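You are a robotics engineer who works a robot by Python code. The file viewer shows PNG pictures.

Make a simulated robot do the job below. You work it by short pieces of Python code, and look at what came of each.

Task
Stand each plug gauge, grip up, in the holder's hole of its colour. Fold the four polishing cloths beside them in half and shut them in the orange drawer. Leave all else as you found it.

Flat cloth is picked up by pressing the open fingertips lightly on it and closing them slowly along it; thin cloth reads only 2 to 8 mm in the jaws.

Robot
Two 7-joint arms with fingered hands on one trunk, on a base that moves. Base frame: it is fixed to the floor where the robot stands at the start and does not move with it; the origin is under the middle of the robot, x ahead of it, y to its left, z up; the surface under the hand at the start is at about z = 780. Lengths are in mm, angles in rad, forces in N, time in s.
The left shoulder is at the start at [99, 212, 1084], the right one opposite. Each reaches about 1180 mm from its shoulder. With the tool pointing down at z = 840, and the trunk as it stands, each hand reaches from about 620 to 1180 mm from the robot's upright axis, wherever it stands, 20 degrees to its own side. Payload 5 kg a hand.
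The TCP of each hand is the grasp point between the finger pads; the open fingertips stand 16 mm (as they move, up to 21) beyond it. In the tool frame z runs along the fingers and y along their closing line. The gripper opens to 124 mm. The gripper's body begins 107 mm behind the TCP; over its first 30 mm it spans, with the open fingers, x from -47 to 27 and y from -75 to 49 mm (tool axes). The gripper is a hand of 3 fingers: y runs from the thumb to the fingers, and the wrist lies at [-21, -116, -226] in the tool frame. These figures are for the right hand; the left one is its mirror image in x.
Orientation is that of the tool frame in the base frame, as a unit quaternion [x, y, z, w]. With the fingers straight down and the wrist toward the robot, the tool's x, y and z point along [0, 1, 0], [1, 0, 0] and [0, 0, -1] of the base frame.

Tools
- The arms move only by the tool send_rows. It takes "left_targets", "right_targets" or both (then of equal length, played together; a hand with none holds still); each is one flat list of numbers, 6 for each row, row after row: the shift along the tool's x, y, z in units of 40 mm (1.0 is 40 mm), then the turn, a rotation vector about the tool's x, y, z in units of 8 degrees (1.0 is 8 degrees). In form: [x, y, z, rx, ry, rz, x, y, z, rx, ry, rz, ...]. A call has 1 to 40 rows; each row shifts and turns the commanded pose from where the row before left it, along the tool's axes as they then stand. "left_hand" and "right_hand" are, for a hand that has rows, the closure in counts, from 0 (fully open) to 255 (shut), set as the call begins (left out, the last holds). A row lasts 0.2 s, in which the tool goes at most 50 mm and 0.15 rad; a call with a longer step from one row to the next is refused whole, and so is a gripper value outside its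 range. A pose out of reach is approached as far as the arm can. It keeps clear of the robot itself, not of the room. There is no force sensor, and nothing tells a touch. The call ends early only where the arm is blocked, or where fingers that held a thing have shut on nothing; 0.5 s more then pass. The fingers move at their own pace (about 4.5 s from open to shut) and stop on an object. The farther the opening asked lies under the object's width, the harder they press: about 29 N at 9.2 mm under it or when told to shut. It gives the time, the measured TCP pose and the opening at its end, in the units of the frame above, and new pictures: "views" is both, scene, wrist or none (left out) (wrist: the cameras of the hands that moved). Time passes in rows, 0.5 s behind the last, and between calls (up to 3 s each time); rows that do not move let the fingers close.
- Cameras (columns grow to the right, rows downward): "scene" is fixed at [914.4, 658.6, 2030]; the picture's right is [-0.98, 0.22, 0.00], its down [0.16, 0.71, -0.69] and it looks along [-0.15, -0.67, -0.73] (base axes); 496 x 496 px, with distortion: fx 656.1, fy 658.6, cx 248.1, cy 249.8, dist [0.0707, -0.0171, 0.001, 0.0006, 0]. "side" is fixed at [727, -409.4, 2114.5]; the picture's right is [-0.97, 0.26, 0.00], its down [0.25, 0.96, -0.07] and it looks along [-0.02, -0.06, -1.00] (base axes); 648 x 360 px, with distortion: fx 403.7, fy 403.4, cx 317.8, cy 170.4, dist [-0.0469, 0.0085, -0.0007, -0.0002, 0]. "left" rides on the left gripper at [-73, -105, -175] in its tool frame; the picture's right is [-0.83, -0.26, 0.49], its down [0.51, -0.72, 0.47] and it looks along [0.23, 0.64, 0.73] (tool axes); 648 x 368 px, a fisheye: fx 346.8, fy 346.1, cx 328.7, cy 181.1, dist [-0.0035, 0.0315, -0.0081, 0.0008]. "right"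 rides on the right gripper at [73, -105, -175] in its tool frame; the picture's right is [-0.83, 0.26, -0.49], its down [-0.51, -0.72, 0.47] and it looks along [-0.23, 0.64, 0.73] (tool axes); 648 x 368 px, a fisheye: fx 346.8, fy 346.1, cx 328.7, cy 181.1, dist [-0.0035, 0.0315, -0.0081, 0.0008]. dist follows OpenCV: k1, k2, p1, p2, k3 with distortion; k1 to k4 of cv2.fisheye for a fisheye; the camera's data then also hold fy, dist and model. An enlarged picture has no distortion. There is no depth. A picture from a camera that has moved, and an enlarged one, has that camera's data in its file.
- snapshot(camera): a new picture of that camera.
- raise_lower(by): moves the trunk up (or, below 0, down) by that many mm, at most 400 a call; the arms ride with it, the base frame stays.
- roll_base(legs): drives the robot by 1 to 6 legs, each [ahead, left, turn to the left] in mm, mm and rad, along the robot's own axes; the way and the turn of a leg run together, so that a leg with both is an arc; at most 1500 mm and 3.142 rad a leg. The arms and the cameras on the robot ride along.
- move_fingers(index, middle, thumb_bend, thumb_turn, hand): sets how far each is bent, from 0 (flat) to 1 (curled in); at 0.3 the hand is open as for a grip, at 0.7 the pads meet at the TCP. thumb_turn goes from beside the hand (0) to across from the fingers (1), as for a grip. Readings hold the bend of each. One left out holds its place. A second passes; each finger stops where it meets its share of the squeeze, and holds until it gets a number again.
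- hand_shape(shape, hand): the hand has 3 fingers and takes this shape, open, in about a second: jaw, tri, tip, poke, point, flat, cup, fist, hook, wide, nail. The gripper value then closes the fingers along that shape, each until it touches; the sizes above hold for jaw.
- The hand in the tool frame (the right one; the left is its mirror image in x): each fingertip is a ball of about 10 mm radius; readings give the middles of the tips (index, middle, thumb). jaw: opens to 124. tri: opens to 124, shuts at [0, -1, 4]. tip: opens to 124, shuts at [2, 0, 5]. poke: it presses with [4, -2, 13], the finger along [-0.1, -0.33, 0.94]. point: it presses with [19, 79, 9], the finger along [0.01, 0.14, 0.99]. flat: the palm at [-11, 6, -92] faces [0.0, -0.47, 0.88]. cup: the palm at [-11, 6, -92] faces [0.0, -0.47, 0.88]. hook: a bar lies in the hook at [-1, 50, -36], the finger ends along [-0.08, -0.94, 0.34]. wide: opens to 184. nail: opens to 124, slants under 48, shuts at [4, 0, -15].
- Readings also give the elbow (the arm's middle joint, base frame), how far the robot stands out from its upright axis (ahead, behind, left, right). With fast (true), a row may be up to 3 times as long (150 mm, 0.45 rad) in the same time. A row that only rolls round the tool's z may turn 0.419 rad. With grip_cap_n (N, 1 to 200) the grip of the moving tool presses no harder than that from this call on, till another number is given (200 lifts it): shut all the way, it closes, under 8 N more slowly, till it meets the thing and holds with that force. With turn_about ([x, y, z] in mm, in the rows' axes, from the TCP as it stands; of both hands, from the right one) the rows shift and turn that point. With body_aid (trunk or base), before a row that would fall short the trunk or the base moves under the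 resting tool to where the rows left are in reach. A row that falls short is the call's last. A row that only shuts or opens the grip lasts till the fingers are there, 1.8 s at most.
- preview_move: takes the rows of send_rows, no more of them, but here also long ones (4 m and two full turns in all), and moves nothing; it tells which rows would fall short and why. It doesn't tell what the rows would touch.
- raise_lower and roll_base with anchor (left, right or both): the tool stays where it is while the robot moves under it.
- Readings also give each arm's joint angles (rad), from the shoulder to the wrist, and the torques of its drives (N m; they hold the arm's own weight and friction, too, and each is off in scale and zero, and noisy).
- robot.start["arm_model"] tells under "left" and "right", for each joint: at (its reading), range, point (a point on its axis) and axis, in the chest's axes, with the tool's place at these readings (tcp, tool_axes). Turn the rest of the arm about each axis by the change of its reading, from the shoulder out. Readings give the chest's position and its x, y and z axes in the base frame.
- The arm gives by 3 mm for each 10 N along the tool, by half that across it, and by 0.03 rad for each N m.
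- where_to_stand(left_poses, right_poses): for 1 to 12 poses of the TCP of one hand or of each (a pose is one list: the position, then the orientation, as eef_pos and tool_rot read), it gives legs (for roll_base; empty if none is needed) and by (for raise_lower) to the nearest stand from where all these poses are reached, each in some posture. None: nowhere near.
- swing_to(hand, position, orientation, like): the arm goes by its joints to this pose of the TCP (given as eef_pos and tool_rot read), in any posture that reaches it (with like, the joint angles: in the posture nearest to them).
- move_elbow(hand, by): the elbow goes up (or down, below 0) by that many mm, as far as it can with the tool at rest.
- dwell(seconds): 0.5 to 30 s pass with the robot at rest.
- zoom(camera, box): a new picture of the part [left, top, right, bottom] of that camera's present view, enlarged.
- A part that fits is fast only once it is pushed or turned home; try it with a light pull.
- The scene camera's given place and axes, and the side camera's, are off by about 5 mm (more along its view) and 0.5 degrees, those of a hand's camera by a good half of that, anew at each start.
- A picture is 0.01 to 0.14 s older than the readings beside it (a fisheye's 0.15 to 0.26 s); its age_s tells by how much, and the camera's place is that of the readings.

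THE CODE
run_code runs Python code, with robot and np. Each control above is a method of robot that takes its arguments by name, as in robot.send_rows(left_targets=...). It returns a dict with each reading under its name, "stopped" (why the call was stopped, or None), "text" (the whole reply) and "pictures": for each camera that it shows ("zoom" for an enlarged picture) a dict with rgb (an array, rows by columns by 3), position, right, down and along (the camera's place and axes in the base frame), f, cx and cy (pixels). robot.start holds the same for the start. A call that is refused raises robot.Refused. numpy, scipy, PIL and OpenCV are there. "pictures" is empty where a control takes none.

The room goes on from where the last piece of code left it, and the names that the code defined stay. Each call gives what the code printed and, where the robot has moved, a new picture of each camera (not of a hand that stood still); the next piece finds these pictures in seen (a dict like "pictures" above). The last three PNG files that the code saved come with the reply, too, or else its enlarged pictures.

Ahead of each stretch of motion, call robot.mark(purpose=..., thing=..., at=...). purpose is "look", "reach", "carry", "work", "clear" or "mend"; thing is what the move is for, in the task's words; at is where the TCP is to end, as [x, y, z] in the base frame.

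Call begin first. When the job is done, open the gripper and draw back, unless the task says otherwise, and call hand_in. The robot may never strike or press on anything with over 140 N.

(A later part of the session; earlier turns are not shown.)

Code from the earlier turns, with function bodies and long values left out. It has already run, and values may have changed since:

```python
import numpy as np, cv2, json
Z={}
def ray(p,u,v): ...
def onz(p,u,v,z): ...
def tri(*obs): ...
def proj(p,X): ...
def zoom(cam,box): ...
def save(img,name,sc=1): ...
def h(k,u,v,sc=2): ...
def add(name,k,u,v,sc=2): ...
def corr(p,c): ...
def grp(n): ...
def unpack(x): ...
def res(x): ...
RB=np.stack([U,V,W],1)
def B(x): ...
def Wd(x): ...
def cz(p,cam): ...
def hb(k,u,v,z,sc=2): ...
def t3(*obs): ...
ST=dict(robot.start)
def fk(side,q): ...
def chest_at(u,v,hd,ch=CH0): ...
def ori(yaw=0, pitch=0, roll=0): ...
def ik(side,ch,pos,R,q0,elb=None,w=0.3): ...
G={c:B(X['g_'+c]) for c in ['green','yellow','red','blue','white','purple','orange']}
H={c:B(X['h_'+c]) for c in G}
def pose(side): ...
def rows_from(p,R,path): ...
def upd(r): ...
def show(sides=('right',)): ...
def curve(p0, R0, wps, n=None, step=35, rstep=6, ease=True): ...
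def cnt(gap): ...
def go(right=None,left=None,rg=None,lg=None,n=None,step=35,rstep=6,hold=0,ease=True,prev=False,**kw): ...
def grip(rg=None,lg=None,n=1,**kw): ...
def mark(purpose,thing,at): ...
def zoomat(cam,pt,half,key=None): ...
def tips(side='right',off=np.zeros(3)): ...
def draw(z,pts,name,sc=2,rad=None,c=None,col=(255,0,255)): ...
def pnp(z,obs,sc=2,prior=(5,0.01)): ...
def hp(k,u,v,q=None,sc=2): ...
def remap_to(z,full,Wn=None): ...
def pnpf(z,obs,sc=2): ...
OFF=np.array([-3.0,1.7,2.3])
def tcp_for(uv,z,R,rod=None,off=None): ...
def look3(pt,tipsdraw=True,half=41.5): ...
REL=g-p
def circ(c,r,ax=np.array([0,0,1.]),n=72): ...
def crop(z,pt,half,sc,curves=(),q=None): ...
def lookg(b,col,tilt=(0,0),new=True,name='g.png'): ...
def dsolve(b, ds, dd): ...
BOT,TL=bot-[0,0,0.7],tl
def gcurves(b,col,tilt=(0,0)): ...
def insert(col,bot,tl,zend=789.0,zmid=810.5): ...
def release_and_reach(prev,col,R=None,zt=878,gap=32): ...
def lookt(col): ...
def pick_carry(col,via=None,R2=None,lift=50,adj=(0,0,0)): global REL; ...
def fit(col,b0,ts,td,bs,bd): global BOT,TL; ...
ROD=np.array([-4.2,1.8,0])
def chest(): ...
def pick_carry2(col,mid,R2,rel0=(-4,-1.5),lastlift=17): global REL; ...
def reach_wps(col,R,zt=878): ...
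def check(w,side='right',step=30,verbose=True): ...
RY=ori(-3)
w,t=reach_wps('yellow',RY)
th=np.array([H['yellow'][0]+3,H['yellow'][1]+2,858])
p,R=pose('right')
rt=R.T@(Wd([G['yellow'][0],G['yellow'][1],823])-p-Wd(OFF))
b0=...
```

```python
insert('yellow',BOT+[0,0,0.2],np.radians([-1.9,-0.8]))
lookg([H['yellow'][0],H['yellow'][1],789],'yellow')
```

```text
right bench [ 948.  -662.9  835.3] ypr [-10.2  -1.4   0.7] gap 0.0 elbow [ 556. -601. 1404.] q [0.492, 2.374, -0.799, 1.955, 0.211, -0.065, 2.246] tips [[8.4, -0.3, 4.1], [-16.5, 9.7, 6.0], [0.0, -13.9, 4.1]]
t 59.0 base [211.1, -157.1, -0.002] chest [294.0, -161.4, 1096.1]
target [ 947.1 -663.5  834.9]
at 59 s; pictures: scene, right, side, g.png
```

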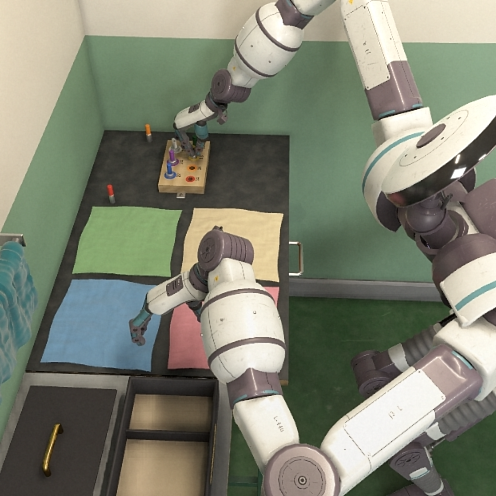

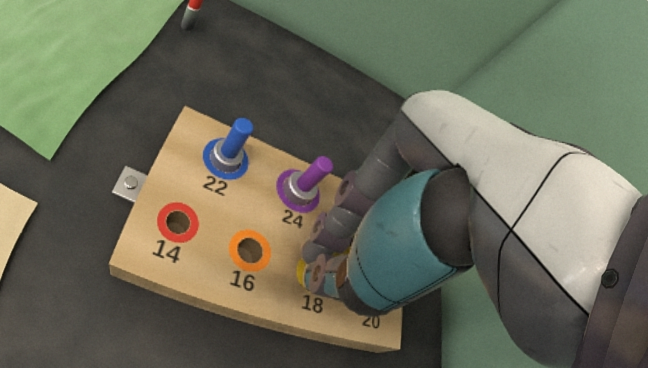

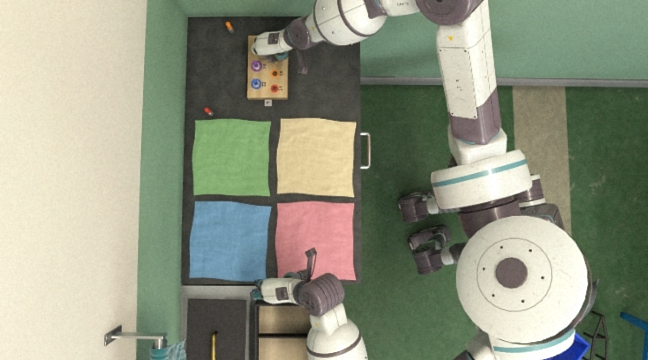

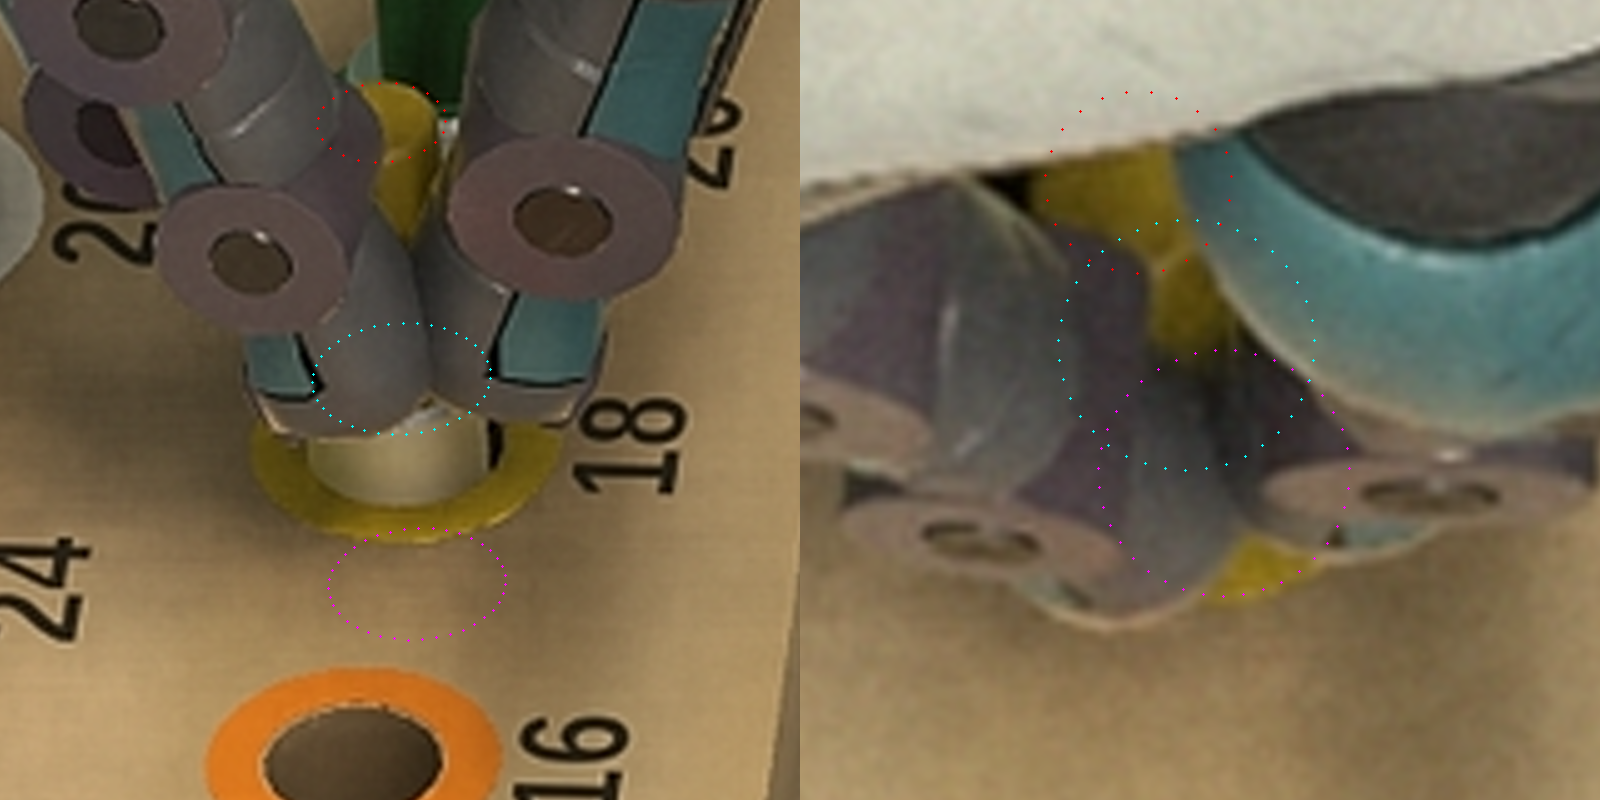

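```python
RO=ori(-15,0,-7)
def tcp_for3(uv,R,zc=823):
    return np.array([uv[0],uv[1],zc])-B(R@np.array([ROD[0],ROD[1],4.7]))-OFF
t=tcp_for3(G['orange'],RO);p,R0=pose('right');p=B(p)
wO=[(p+[0,0,28],R0),(p+[16,-10,50],None),(t+[-22,18,54],RO),(t+[0,1,30],RO),(t,RO)]
th=np.array([H['orange'][0]+3,H['orange'][1]+2,858])
print(t)
ok=check(wO+[(t+[0,2,35],RO),(t+[-18,20,78],RO),(th+[14,-14,38],ori(-12,2,-7)),(th,None),(th-[0,0,24],None)])
Rb=RB.T@RO
for pt in [(-37,58,-39),(-37,50,-90),(-47,0,-120),(-47,49,-120),(-27,35,5),(-21,-116,-226)]: print(pt,t+OFF+Rb@np.array(pt))
```

```text
[1097.2 -772.5  824.9]
25 every row is in reach
right fingertips at the last pose, as now bent (base frame): [[758.0, -833.0, 829.0], [756.0, -859.0, 831.0], [743.0, -834.0, 830.0]]
0 [ 0.5   2.39 -0.8   1.96  0.22 -0.05  2.25] 0.0 [ 553. -595. 1411.] [ 828. -658. 1069.]
2 [ 0.5   2.44 -0.81  1.95  0.23 -0.    2.27] 0.0 [ 548. -578. 1428.] [ 831. -659. 1097.]
4 [ 0.43  2.46 -0.78  1.86  0.25  0.06  2.29] 0.0 [ 572. -565. 1428.] [ 861. -673. 1110.]
6 [ 0.28  2.46 -0.73  1.7   0.28  0.11  2.33] 0.0 [ 622. -549. 1411.] [ 911. -695. 1109.]
8 [ 0.12  2.47 -0.69  1.52  0.31  0.18  2.38] 0.0 [ 671. -534. 1385.] [ 962. -717. 1106.]
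10 [ 0.01  2.39 -0.61  1.41  0.31  0.17  2.38] 0.0 [ 697. -552. 1340.] [ 987. -736. 1060.]
12 [ 0.05  2.44 -0.65  1.43  0.31  0.22  2.4 ] 0.0 [ 690. -538. 1363.] [ 986. -733. 1097.]
14 [ 0.15  2.51 -0.7   1.55  0.31  0.19  2.39] 0.0 [ 664. -521. 1401.] [ 959. -708. 1129.]
16 [ 0.27  2.54 -0.72  1.75  0.29  0.07  2.37] 0.0 [ 628. -517. 1431.] [ 913. -665. 1126.]
18 [ 0.4   2.55 -0.72  1.94  0.91 -0.07  1.69] 0.0 [ 581. -529. 1450.] [ 864. -620. 1122.]
20 [ 0.5   2.5  -0.71  2.05  0.85 -0.19  1.69] 0.0 [ 547. -555. 1447.] [ 836. -594. 1114.]
22 [ 0.54  2.39 -0.7   2.08  0.77 -0.31  1.7 ] 0.0 [ 540. -596. 1416.] [ 826. -585. 1078.]
24 [ 0.55  2.33 -0.69  2.08  0.72 -0.35  1.71] 0.0 [ 542. -615. 1395.] [ 826. -585. 1056.]
(-37, 58, -39) [1141.9 -816.7  870.4]
(-37, 50, -90) [1135.8 -808.6  921. ]
(-47, 0, -120) [1085.9 -801.8  952. ]
(-47, 49, -120) [1133.2 -814.4  952. ]
(-27, 35, 5) [1120.9 -806.4  825.5]
(-21, -116, -226) [ 983.8 -734.3 1054. ]
at 59 s; pictures: scene, side
```

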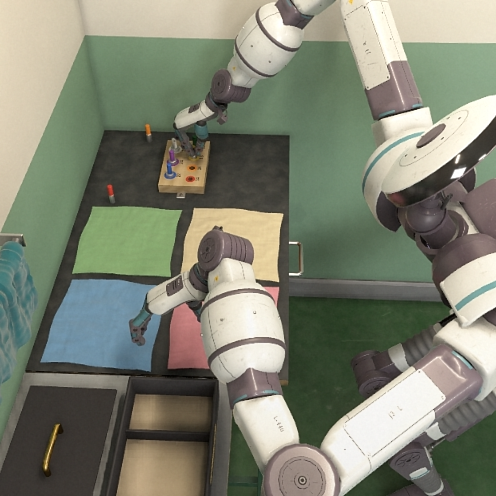

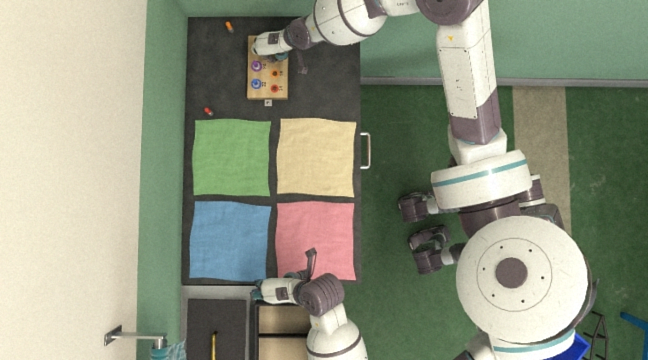

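```python
RO=ori(-15,0,-6)
t=tcp_for3(G['orange'],RO);p,R0=pose('right');p=B(p)
mark('clear','yellow plug gauge',p+[0,0,45])
grip(rg=cnt(30),n=1)
mark('reach','orange plug gauge',t)
go(right=[(p+[0,0,28],R0),(p+[16,-10,50],None),(t+[-22,18,56],RO),(t+[0,1,30],RO),(t,RO)],step=24);show();lookt('orange')
```

```text
right bench [1097.7 -772.3  825. ] ypr [-14.9  -6.1  -0.2] gap 28.6 elbow [ 697. -560. 1333.] q [0.005, 2.372, -0.599, 1.403, 0.3, 0.178, 2.377] tips [[7.7, 25.6, 4.5], [-16.1, 24.9, 4.5], [-0.2, -26.0, 4.5]]
t 63.7 base [211.2, -157.2, -0.002] chest [294.1, -161.6, 1095.9]
rod in tool [-4.6  1.3  4.8]
at 64 s; pictures: scene, right, side, g.png
```

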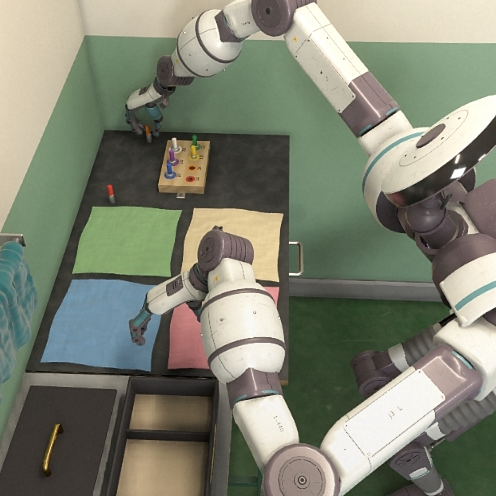

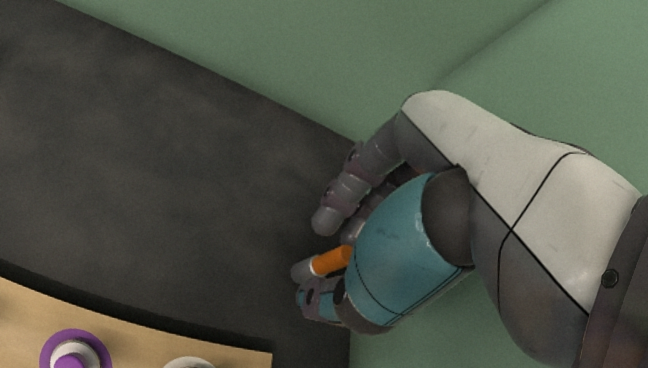

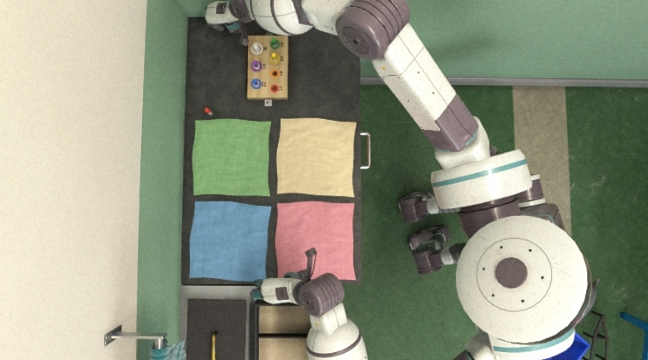

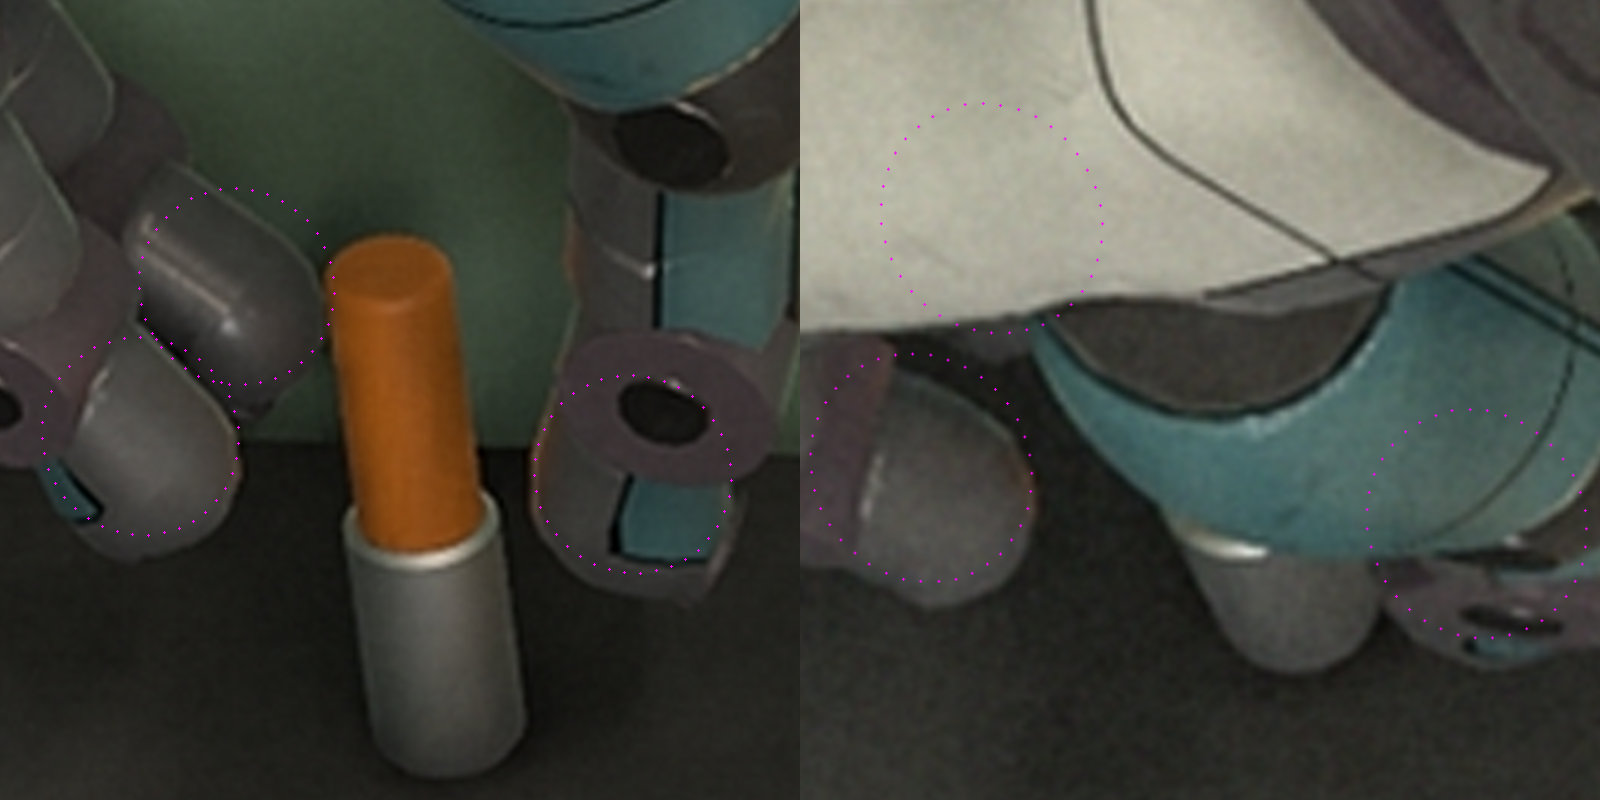

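```python
def pick_carry3(col,mid,R2,adj=(0,0,0),shift=(-1.2,-0.8),lastlift=38):
    global REL
    p,R=pose('right');p=B(p)
    go(right=[(p+adj,R)],n=1,hold=3,rg=255,grip_cap_n=10);print('tips',ST['right_fingertips'])
    p,R=pose('right');p=B(p)
    rel=np.array([G[col][0]+shift[0],G[col][1]+shift[1],780])-p
    REL=B(R2@R.T@Wd(rel-OFF))+OFF
    t=np.array([H[col][0],H[col][1],813])-REL
    mark('carry',col+' plug gauge',t-[0,0,24])
    w=[(p+np.array(m[0]),m[1]) for m in mid]
    d=t-w[-1][0];d[2]=0;d/=np.linalg.norm(d)
    go(right=w+[(t-d*18+[0,0,lastlift],R2),(t,R2)],step=22);show()
    b=B(pose('right')[0])+REL;print('foot guess',b,'hole',H[col])
    lookg(b,col)
    Z['t3']=zoom('right',[150,130,390,368]);Z['t3']['cam']='right';save(Z['t3'],'t3.png',2)
    return b
b0=pick_carry3('orange',[([0,2,36],RO),([-20,24,80],RO)],ori(-12,1.5,-6),adj=(-0.8,-2.5,0.3),shift=(-1.2,-2),lastlift=42)
```

```text
tips [[7.0, 10.3, 6.3], [-15.9, 10.9, 4.1], [-0.4, -14.0, 4.0]]
right bench [ 990.7 -662.9  901.8] ypr [-12.8  -5.8   0.8] gap 0.0 elbow [ 597. -515. 1451.] q [0.353, 2.569, -0.74, 1.89, 0.326, 0.01, 2.316] tips [[8.0, 9.9, 5.7], [-15.9, 10.7, 5.4], [1.2, -9.9, 4.3]]
t 68.2 base [211.2, -157.1, -0.002] chest [294.4, -161.3, 1095.9]
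foot guess [ 989.3 -666.6  856.9] hole [ 943.  -618.1  808. ]
at 68 s; pictures: scene, right, side, g.png, t3.png
```

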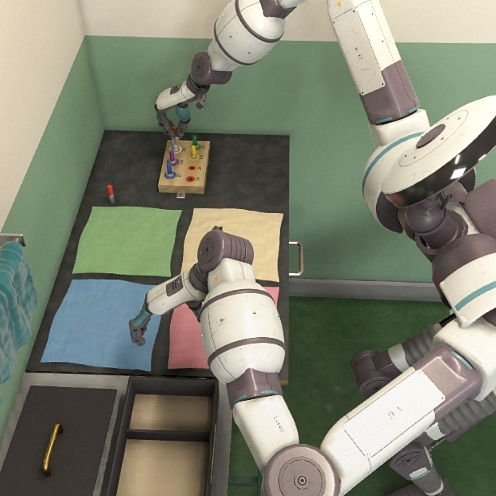

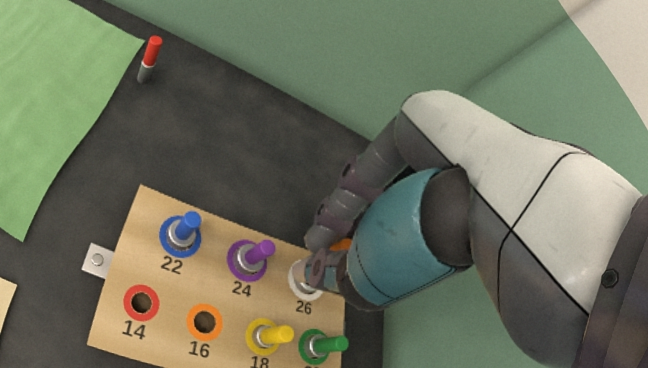

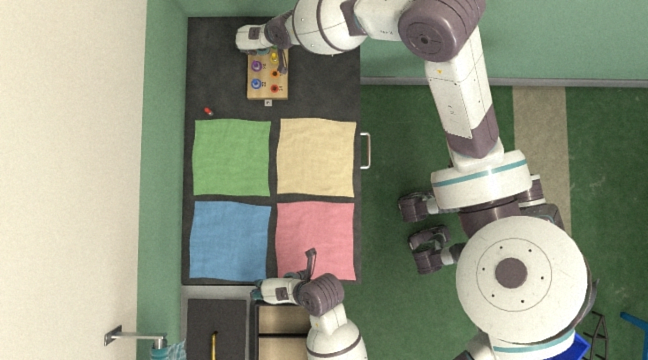

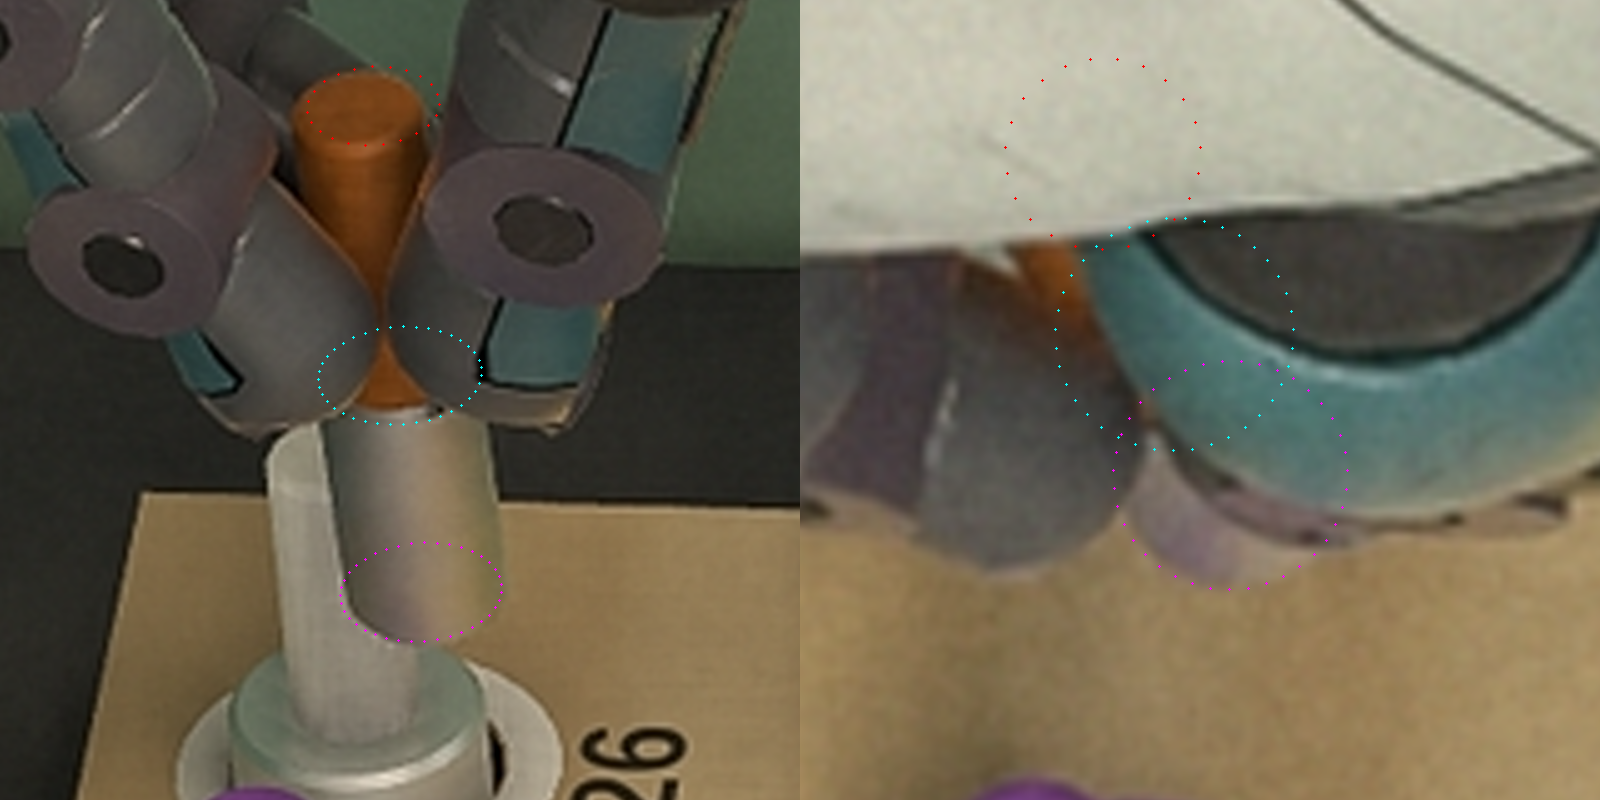

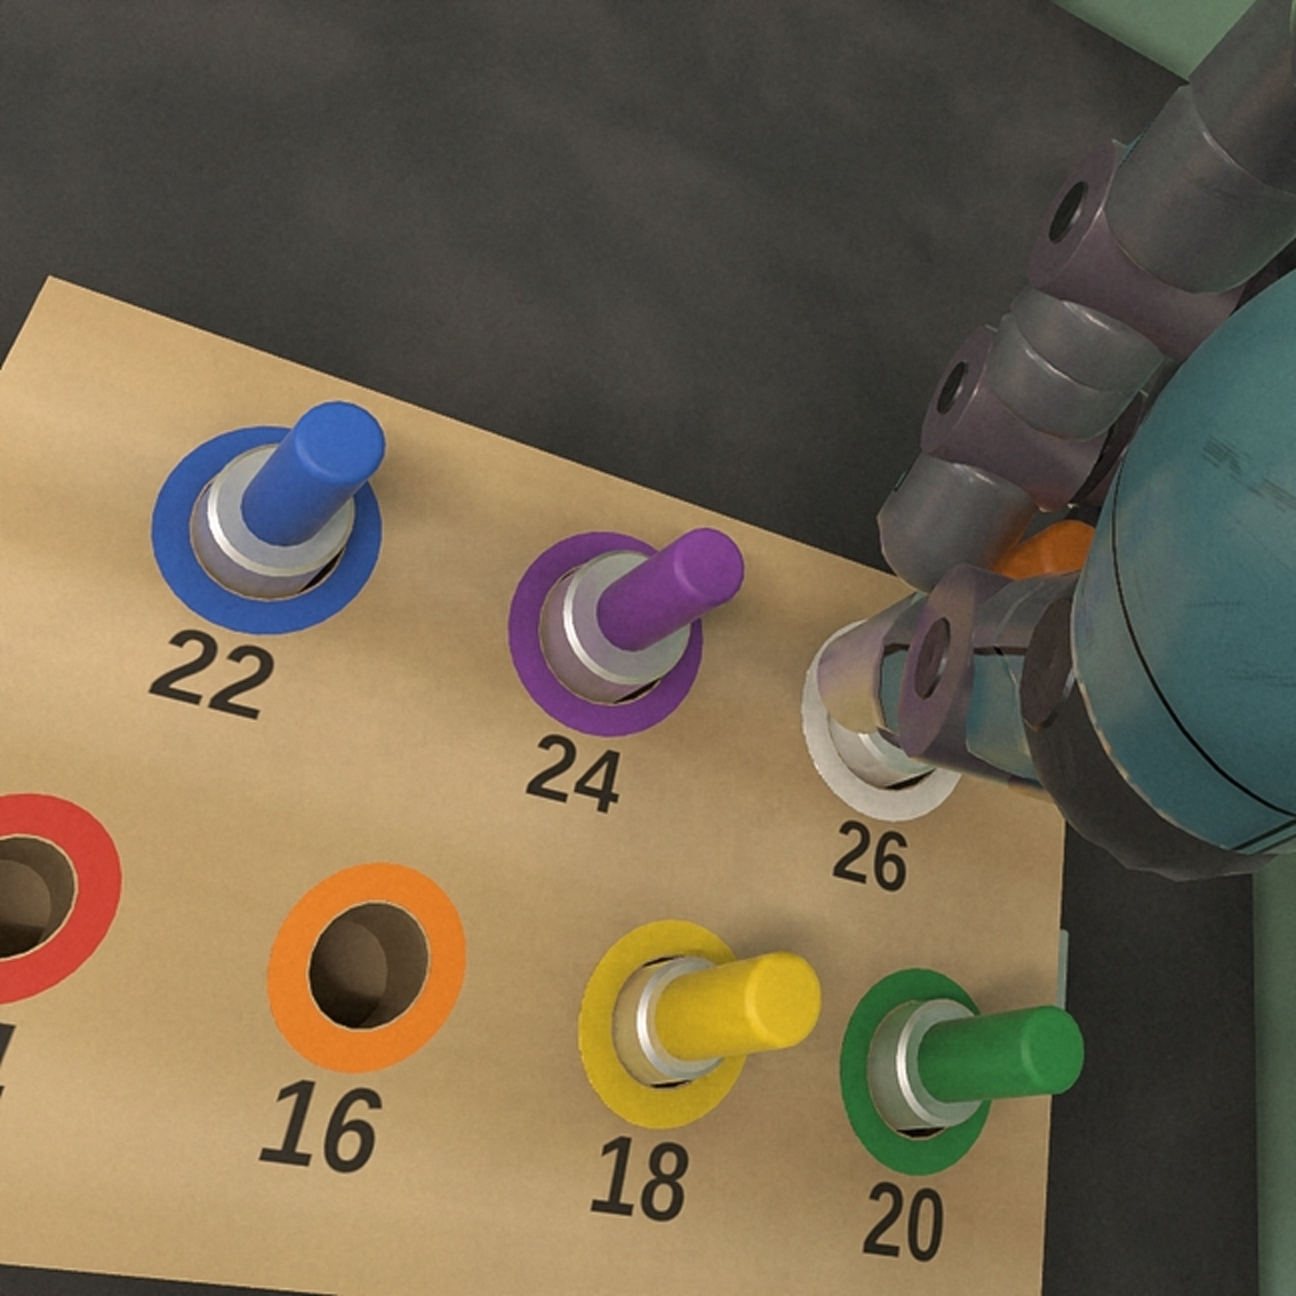

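```python
print(ST['text'][:600])
p,R=pose('right');p=B(p)
relt=R.T@Wd(REL-OFF)
def tgt(col,R2,z=813): 
    rel=B(R2@relt)+OFF;return np.array([H[col][0],H[col][1],z])-rel,rel
for yaw in (-12,-4,-22):
    R2=ori(yaw,3,-6);t,_=tgt('orange',R2)
    check([(t+[16,-24,38],R2),(t+[2,-3,16],R2),(t,R2),(t-[0,0,24],R2)],step=18)
```

```text
time: 68.2
left_eef_pos: [888.8, -204.6, 898.4]
left_tool_rot: [0.706, 0.708, 0.0, -0.002]
left_finger_gap: 123.8
left_shape: jaw
left_bend: [0.3, 0.3, 0.3, 0.97]
left_fingertips: [[-9.5, 70.9, 4.2], [16.3, 71.9, 4.4], [-0.8, -71.5, 2.4]]
left_joint angles: [2.082, 0.501, -1.347, 2.1, 0.908, -1.74, 1.464]
left_joint torques: [34.33, 0.71, 16.95, 6.15, -1.21, 1.51, -0.26]
left_elbow: [743.9, 250.1, 1038.9]
right_eef_pos: [785.4, -896.7, 901.8]
right_tool_rot: [0.855, 0.516, -0.04, 0.032]
right_finger_gap: 0.0
right_shape: jaw
right_bend: [0.7, 0.69, 0.7, 1.0]
right_fingertips: [[8.0, 9.9, 5.7],
8 every row is in reach
right fingertips at the last pose, as now bent (base frame): [[764.0, -835.0, 828.0], [754.0, -857.0, 829.0], [743.0, -832.0, 829.0]]
0 [ 0.4   2.55 -0.74  1.92  1.22 -0.03  1.39] 0.0 [ 582. -529. 1450.] [ 866. -630. 1126.]
2 [ 0.6   2.42 -0.72  2.02  1.05 -0.23  1.42] 0.0 [ 521. -591. 1428.] [ 835. -611. 1116.]
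4 [ 0.67  2.34 -0.72  2.09  0.93 -0.36  1.47] 0.0 [ 504. -624. 1401.] [ 820. -589. 1093.]
6 [ 0.7   2.25 -0.72  2.1   0.84 -0.43  1.51] 0.0 [ 505. -651. 1368.] [ 818. -586. 1062.]
9 every row is in reach
right fingertips at the last pose, as now bent (base frame): [[763.0, -834.0, 828.0], [756.0, -857.0, 830.0], [742.0, -834.0, 829.0]]
0 [ 0.4   2.55 -0.74  1.91  1.51 -0.01  1.09] 0.1 [ 583. -529. 1449.] [ 867. -634. 1126.]
2 [ 0.61  2.41 -0.74  1.99  1.26 -0.14  1.1 ] 0.0 [ 518. -596. 1424.] [ 837. -629. 1118.]
4 [ 0.73  2.32 -0.75  2.06  1.11 -0.26  1.15] 0.0 [ 487. -636. 1393.] [ 819. -611. 1102.]
6 [ 0.8   2.23 -0.77  2.08  0.99 -0.35  1.2 ] 0.0 [ 481. -666. 1357.] [ 815. -604. 1072.]
8 [ 0.82  2.18 -0.79  2.08  0.93 -0.38  1.22] 0.0 [ 482. -679. 1336.] [ 815. -604. 1054.]
8 every row is in reach
right fingertips at the last pose, as now bent (base frame): [[766.0, -837.0, 828.0], [752.0, -857.0, 829.0], [745.0, -831.0, 829.0]]
0 [ 0.4   2.55 -0.73  1.92  1.21 -0.06  1.43] 0.0 [ 582. -529. 1450.] [ 867. -626. 1126.]
2 [ 0.56  2.44 -0.68  2.04  1.05 -0.36  1.6 ] 0.0 [ 534. -579. 1433.] [ 843. -589. 1116.]
4 [ 0.6   2.38 -0.66  2.11  0.94 -0.47  1.67] 0.0 [ 524. -605. 1413.] [ 828. -567. 1093.]
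6 [ 0.6   2.29 -0.66  2.11  0.85 -0.53  1.71] 0.0 [ 529. -631. 1383.] [ 826. -564. 1062.]
at 68 s; pictures: scene, side
```

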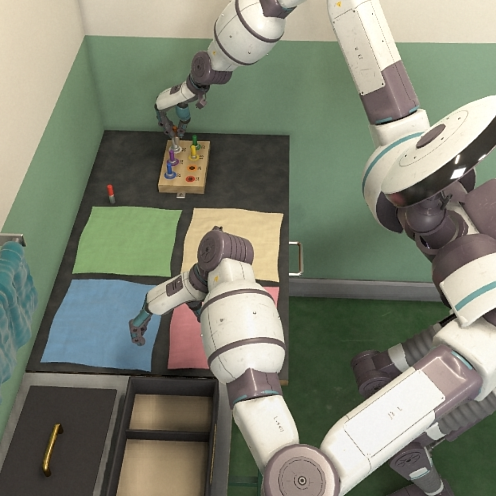

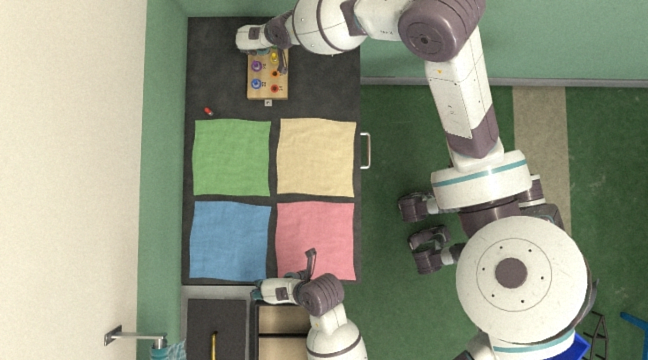

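```python
print(ST['text'][-400:])
R2=ori(-10,2.5,-6);t,REL=tgt('orange',R2)
mark('carry','orange plug gauge',t-[0,0,24])
go(right=[(t+[18,-24,40],R2),(t+[2,-3,18],R2),(t,R2)],step=18);show()
b0=B(pose('right')[0])+REL;print(b0,H['orange']);lookg(b0,'orange')
Z['t3']=zoom('right',[150,130,390,368]);Z['t3']['cam']='right';save(Z['t3'],'t3.png',2)
```

```text
2: joint 2, 7 at its end (1 is at the shoulder); short by 13.0 mm and 0.0 rad)
right joints allow a turn about the tool's z of: [0.0, -6.283]
trunk travel left (down, up): [-273.0, 290.0]
robot x, y, heading: [211.2, -157.1, -0.002]
stands out: [770.0, 300.0, 490.0, 790.0]
chest position: [294.4, -161.3, 1095.9]
chest axes: [[0.8061, 0.0001, -0.5918], [-0.0001, 1.0, 0.0], [0.5918, 0.0001, 0.8061]]
right bench [ 942.9 -614.8  857.4] ypr [-9.9 -5.8  2.9] gap 0.0 elbow [ 566. -553. 1440.] q [0.45, 2.492, -0.742, 2.089, 0.162, -0.202, 2.358] tips [[8.0, 9.9, 5.7], [-15.9, 10.7, 5.4], [1.2, -9.9, 4.3]]
t 70.1 base [211.2, -157.2, -0.002] chest [294.1, -161.4, 1095.9]
[ 943.  -618.9  812.7] [ 943.  -618.1  808. ]
at 70 s; pictures: scene, right, side, g.png, t3.png
```

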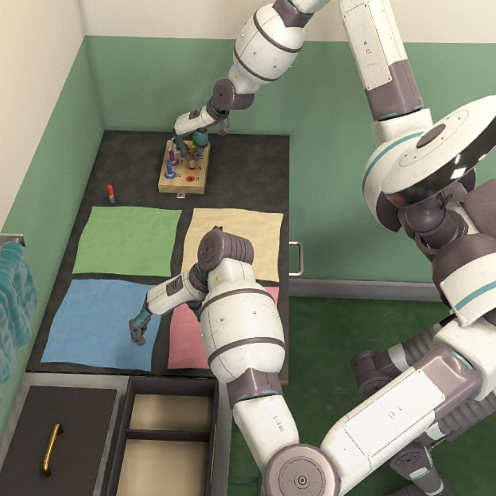

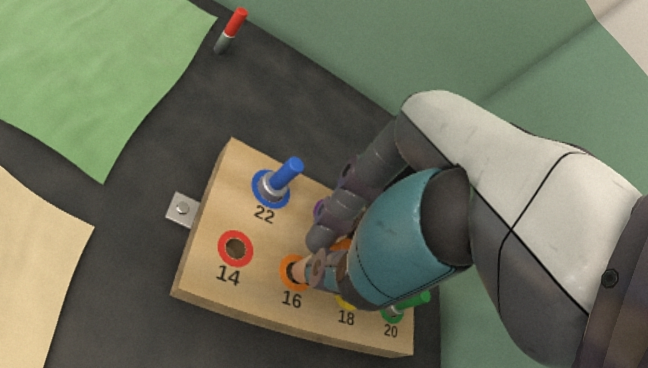

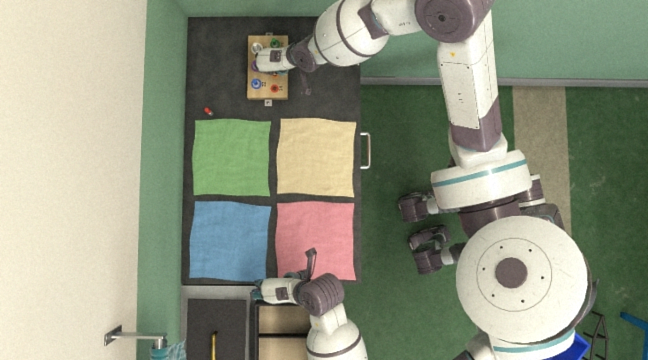

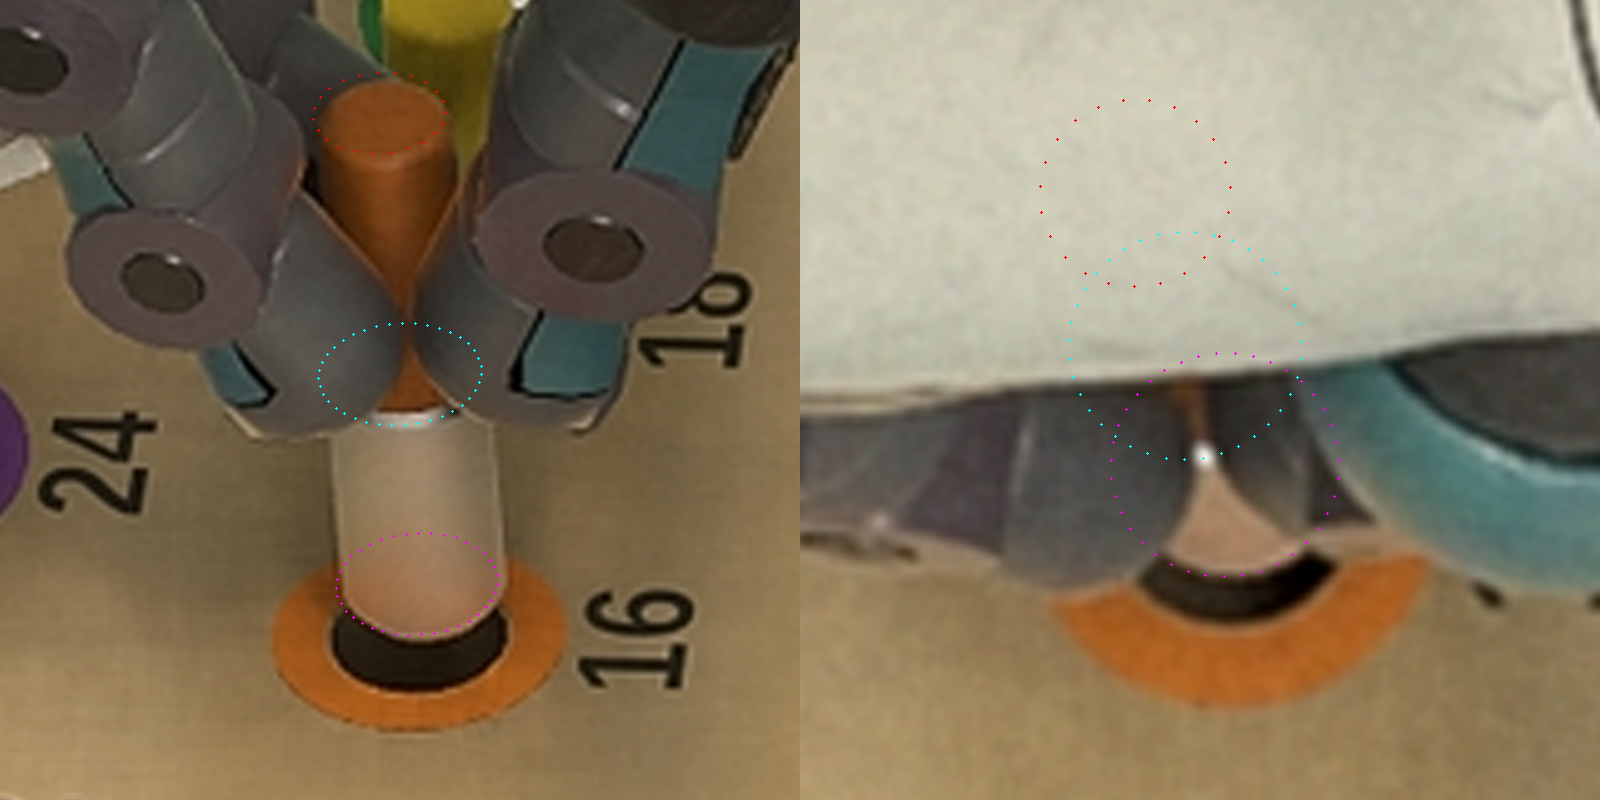

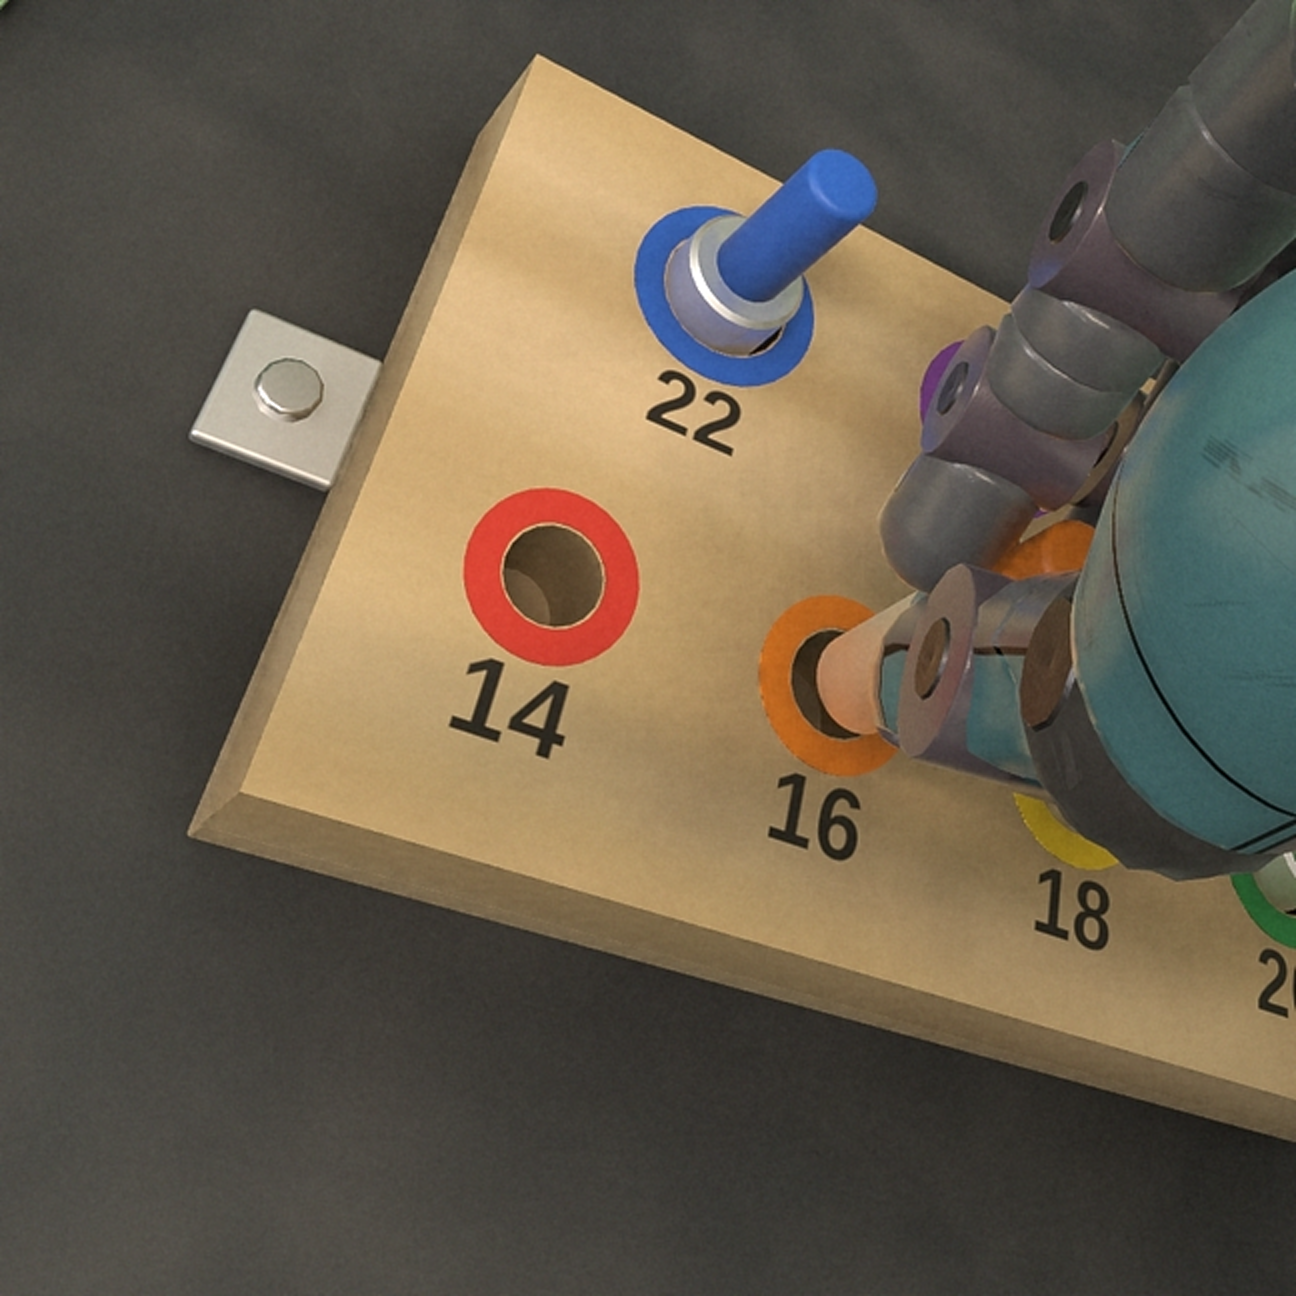

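```python
bot,r=dsolve(b0+[0,0,1.3],(5,4),(8,0));BOT=bot-[0,0,1.3];print(BOT,r)
insert('orange',BOT,np.radians([-0.1,1.0]))
lookg([H['orange'][0],H['orange'][1],789],'orange')
```

```text
[ 942.6 -619.2  811.9] [0.07324350470166767, 0.07324350470178363]
right bench [ 943.  -614.7  833.9] ypr [-10.   -4.8   2.6] gap 0.0 elbow [ 571. -573. 1422.] q [0.44, 2.438, -0.735, 2.082, 0.157, -0.227, 2.342] tips [[8.0, 9.9, 5.7], [-15.9, 10.7, 5.4], [1.2, -9.9, 4.3]]
t 72.1 base [211.1, -157.1, -0.002] chest [294.0, -161.4, 1095.9]
target [ 943.4 -614.6  834.6]
at 72 s; pictures: scene, right, side, g.png
```

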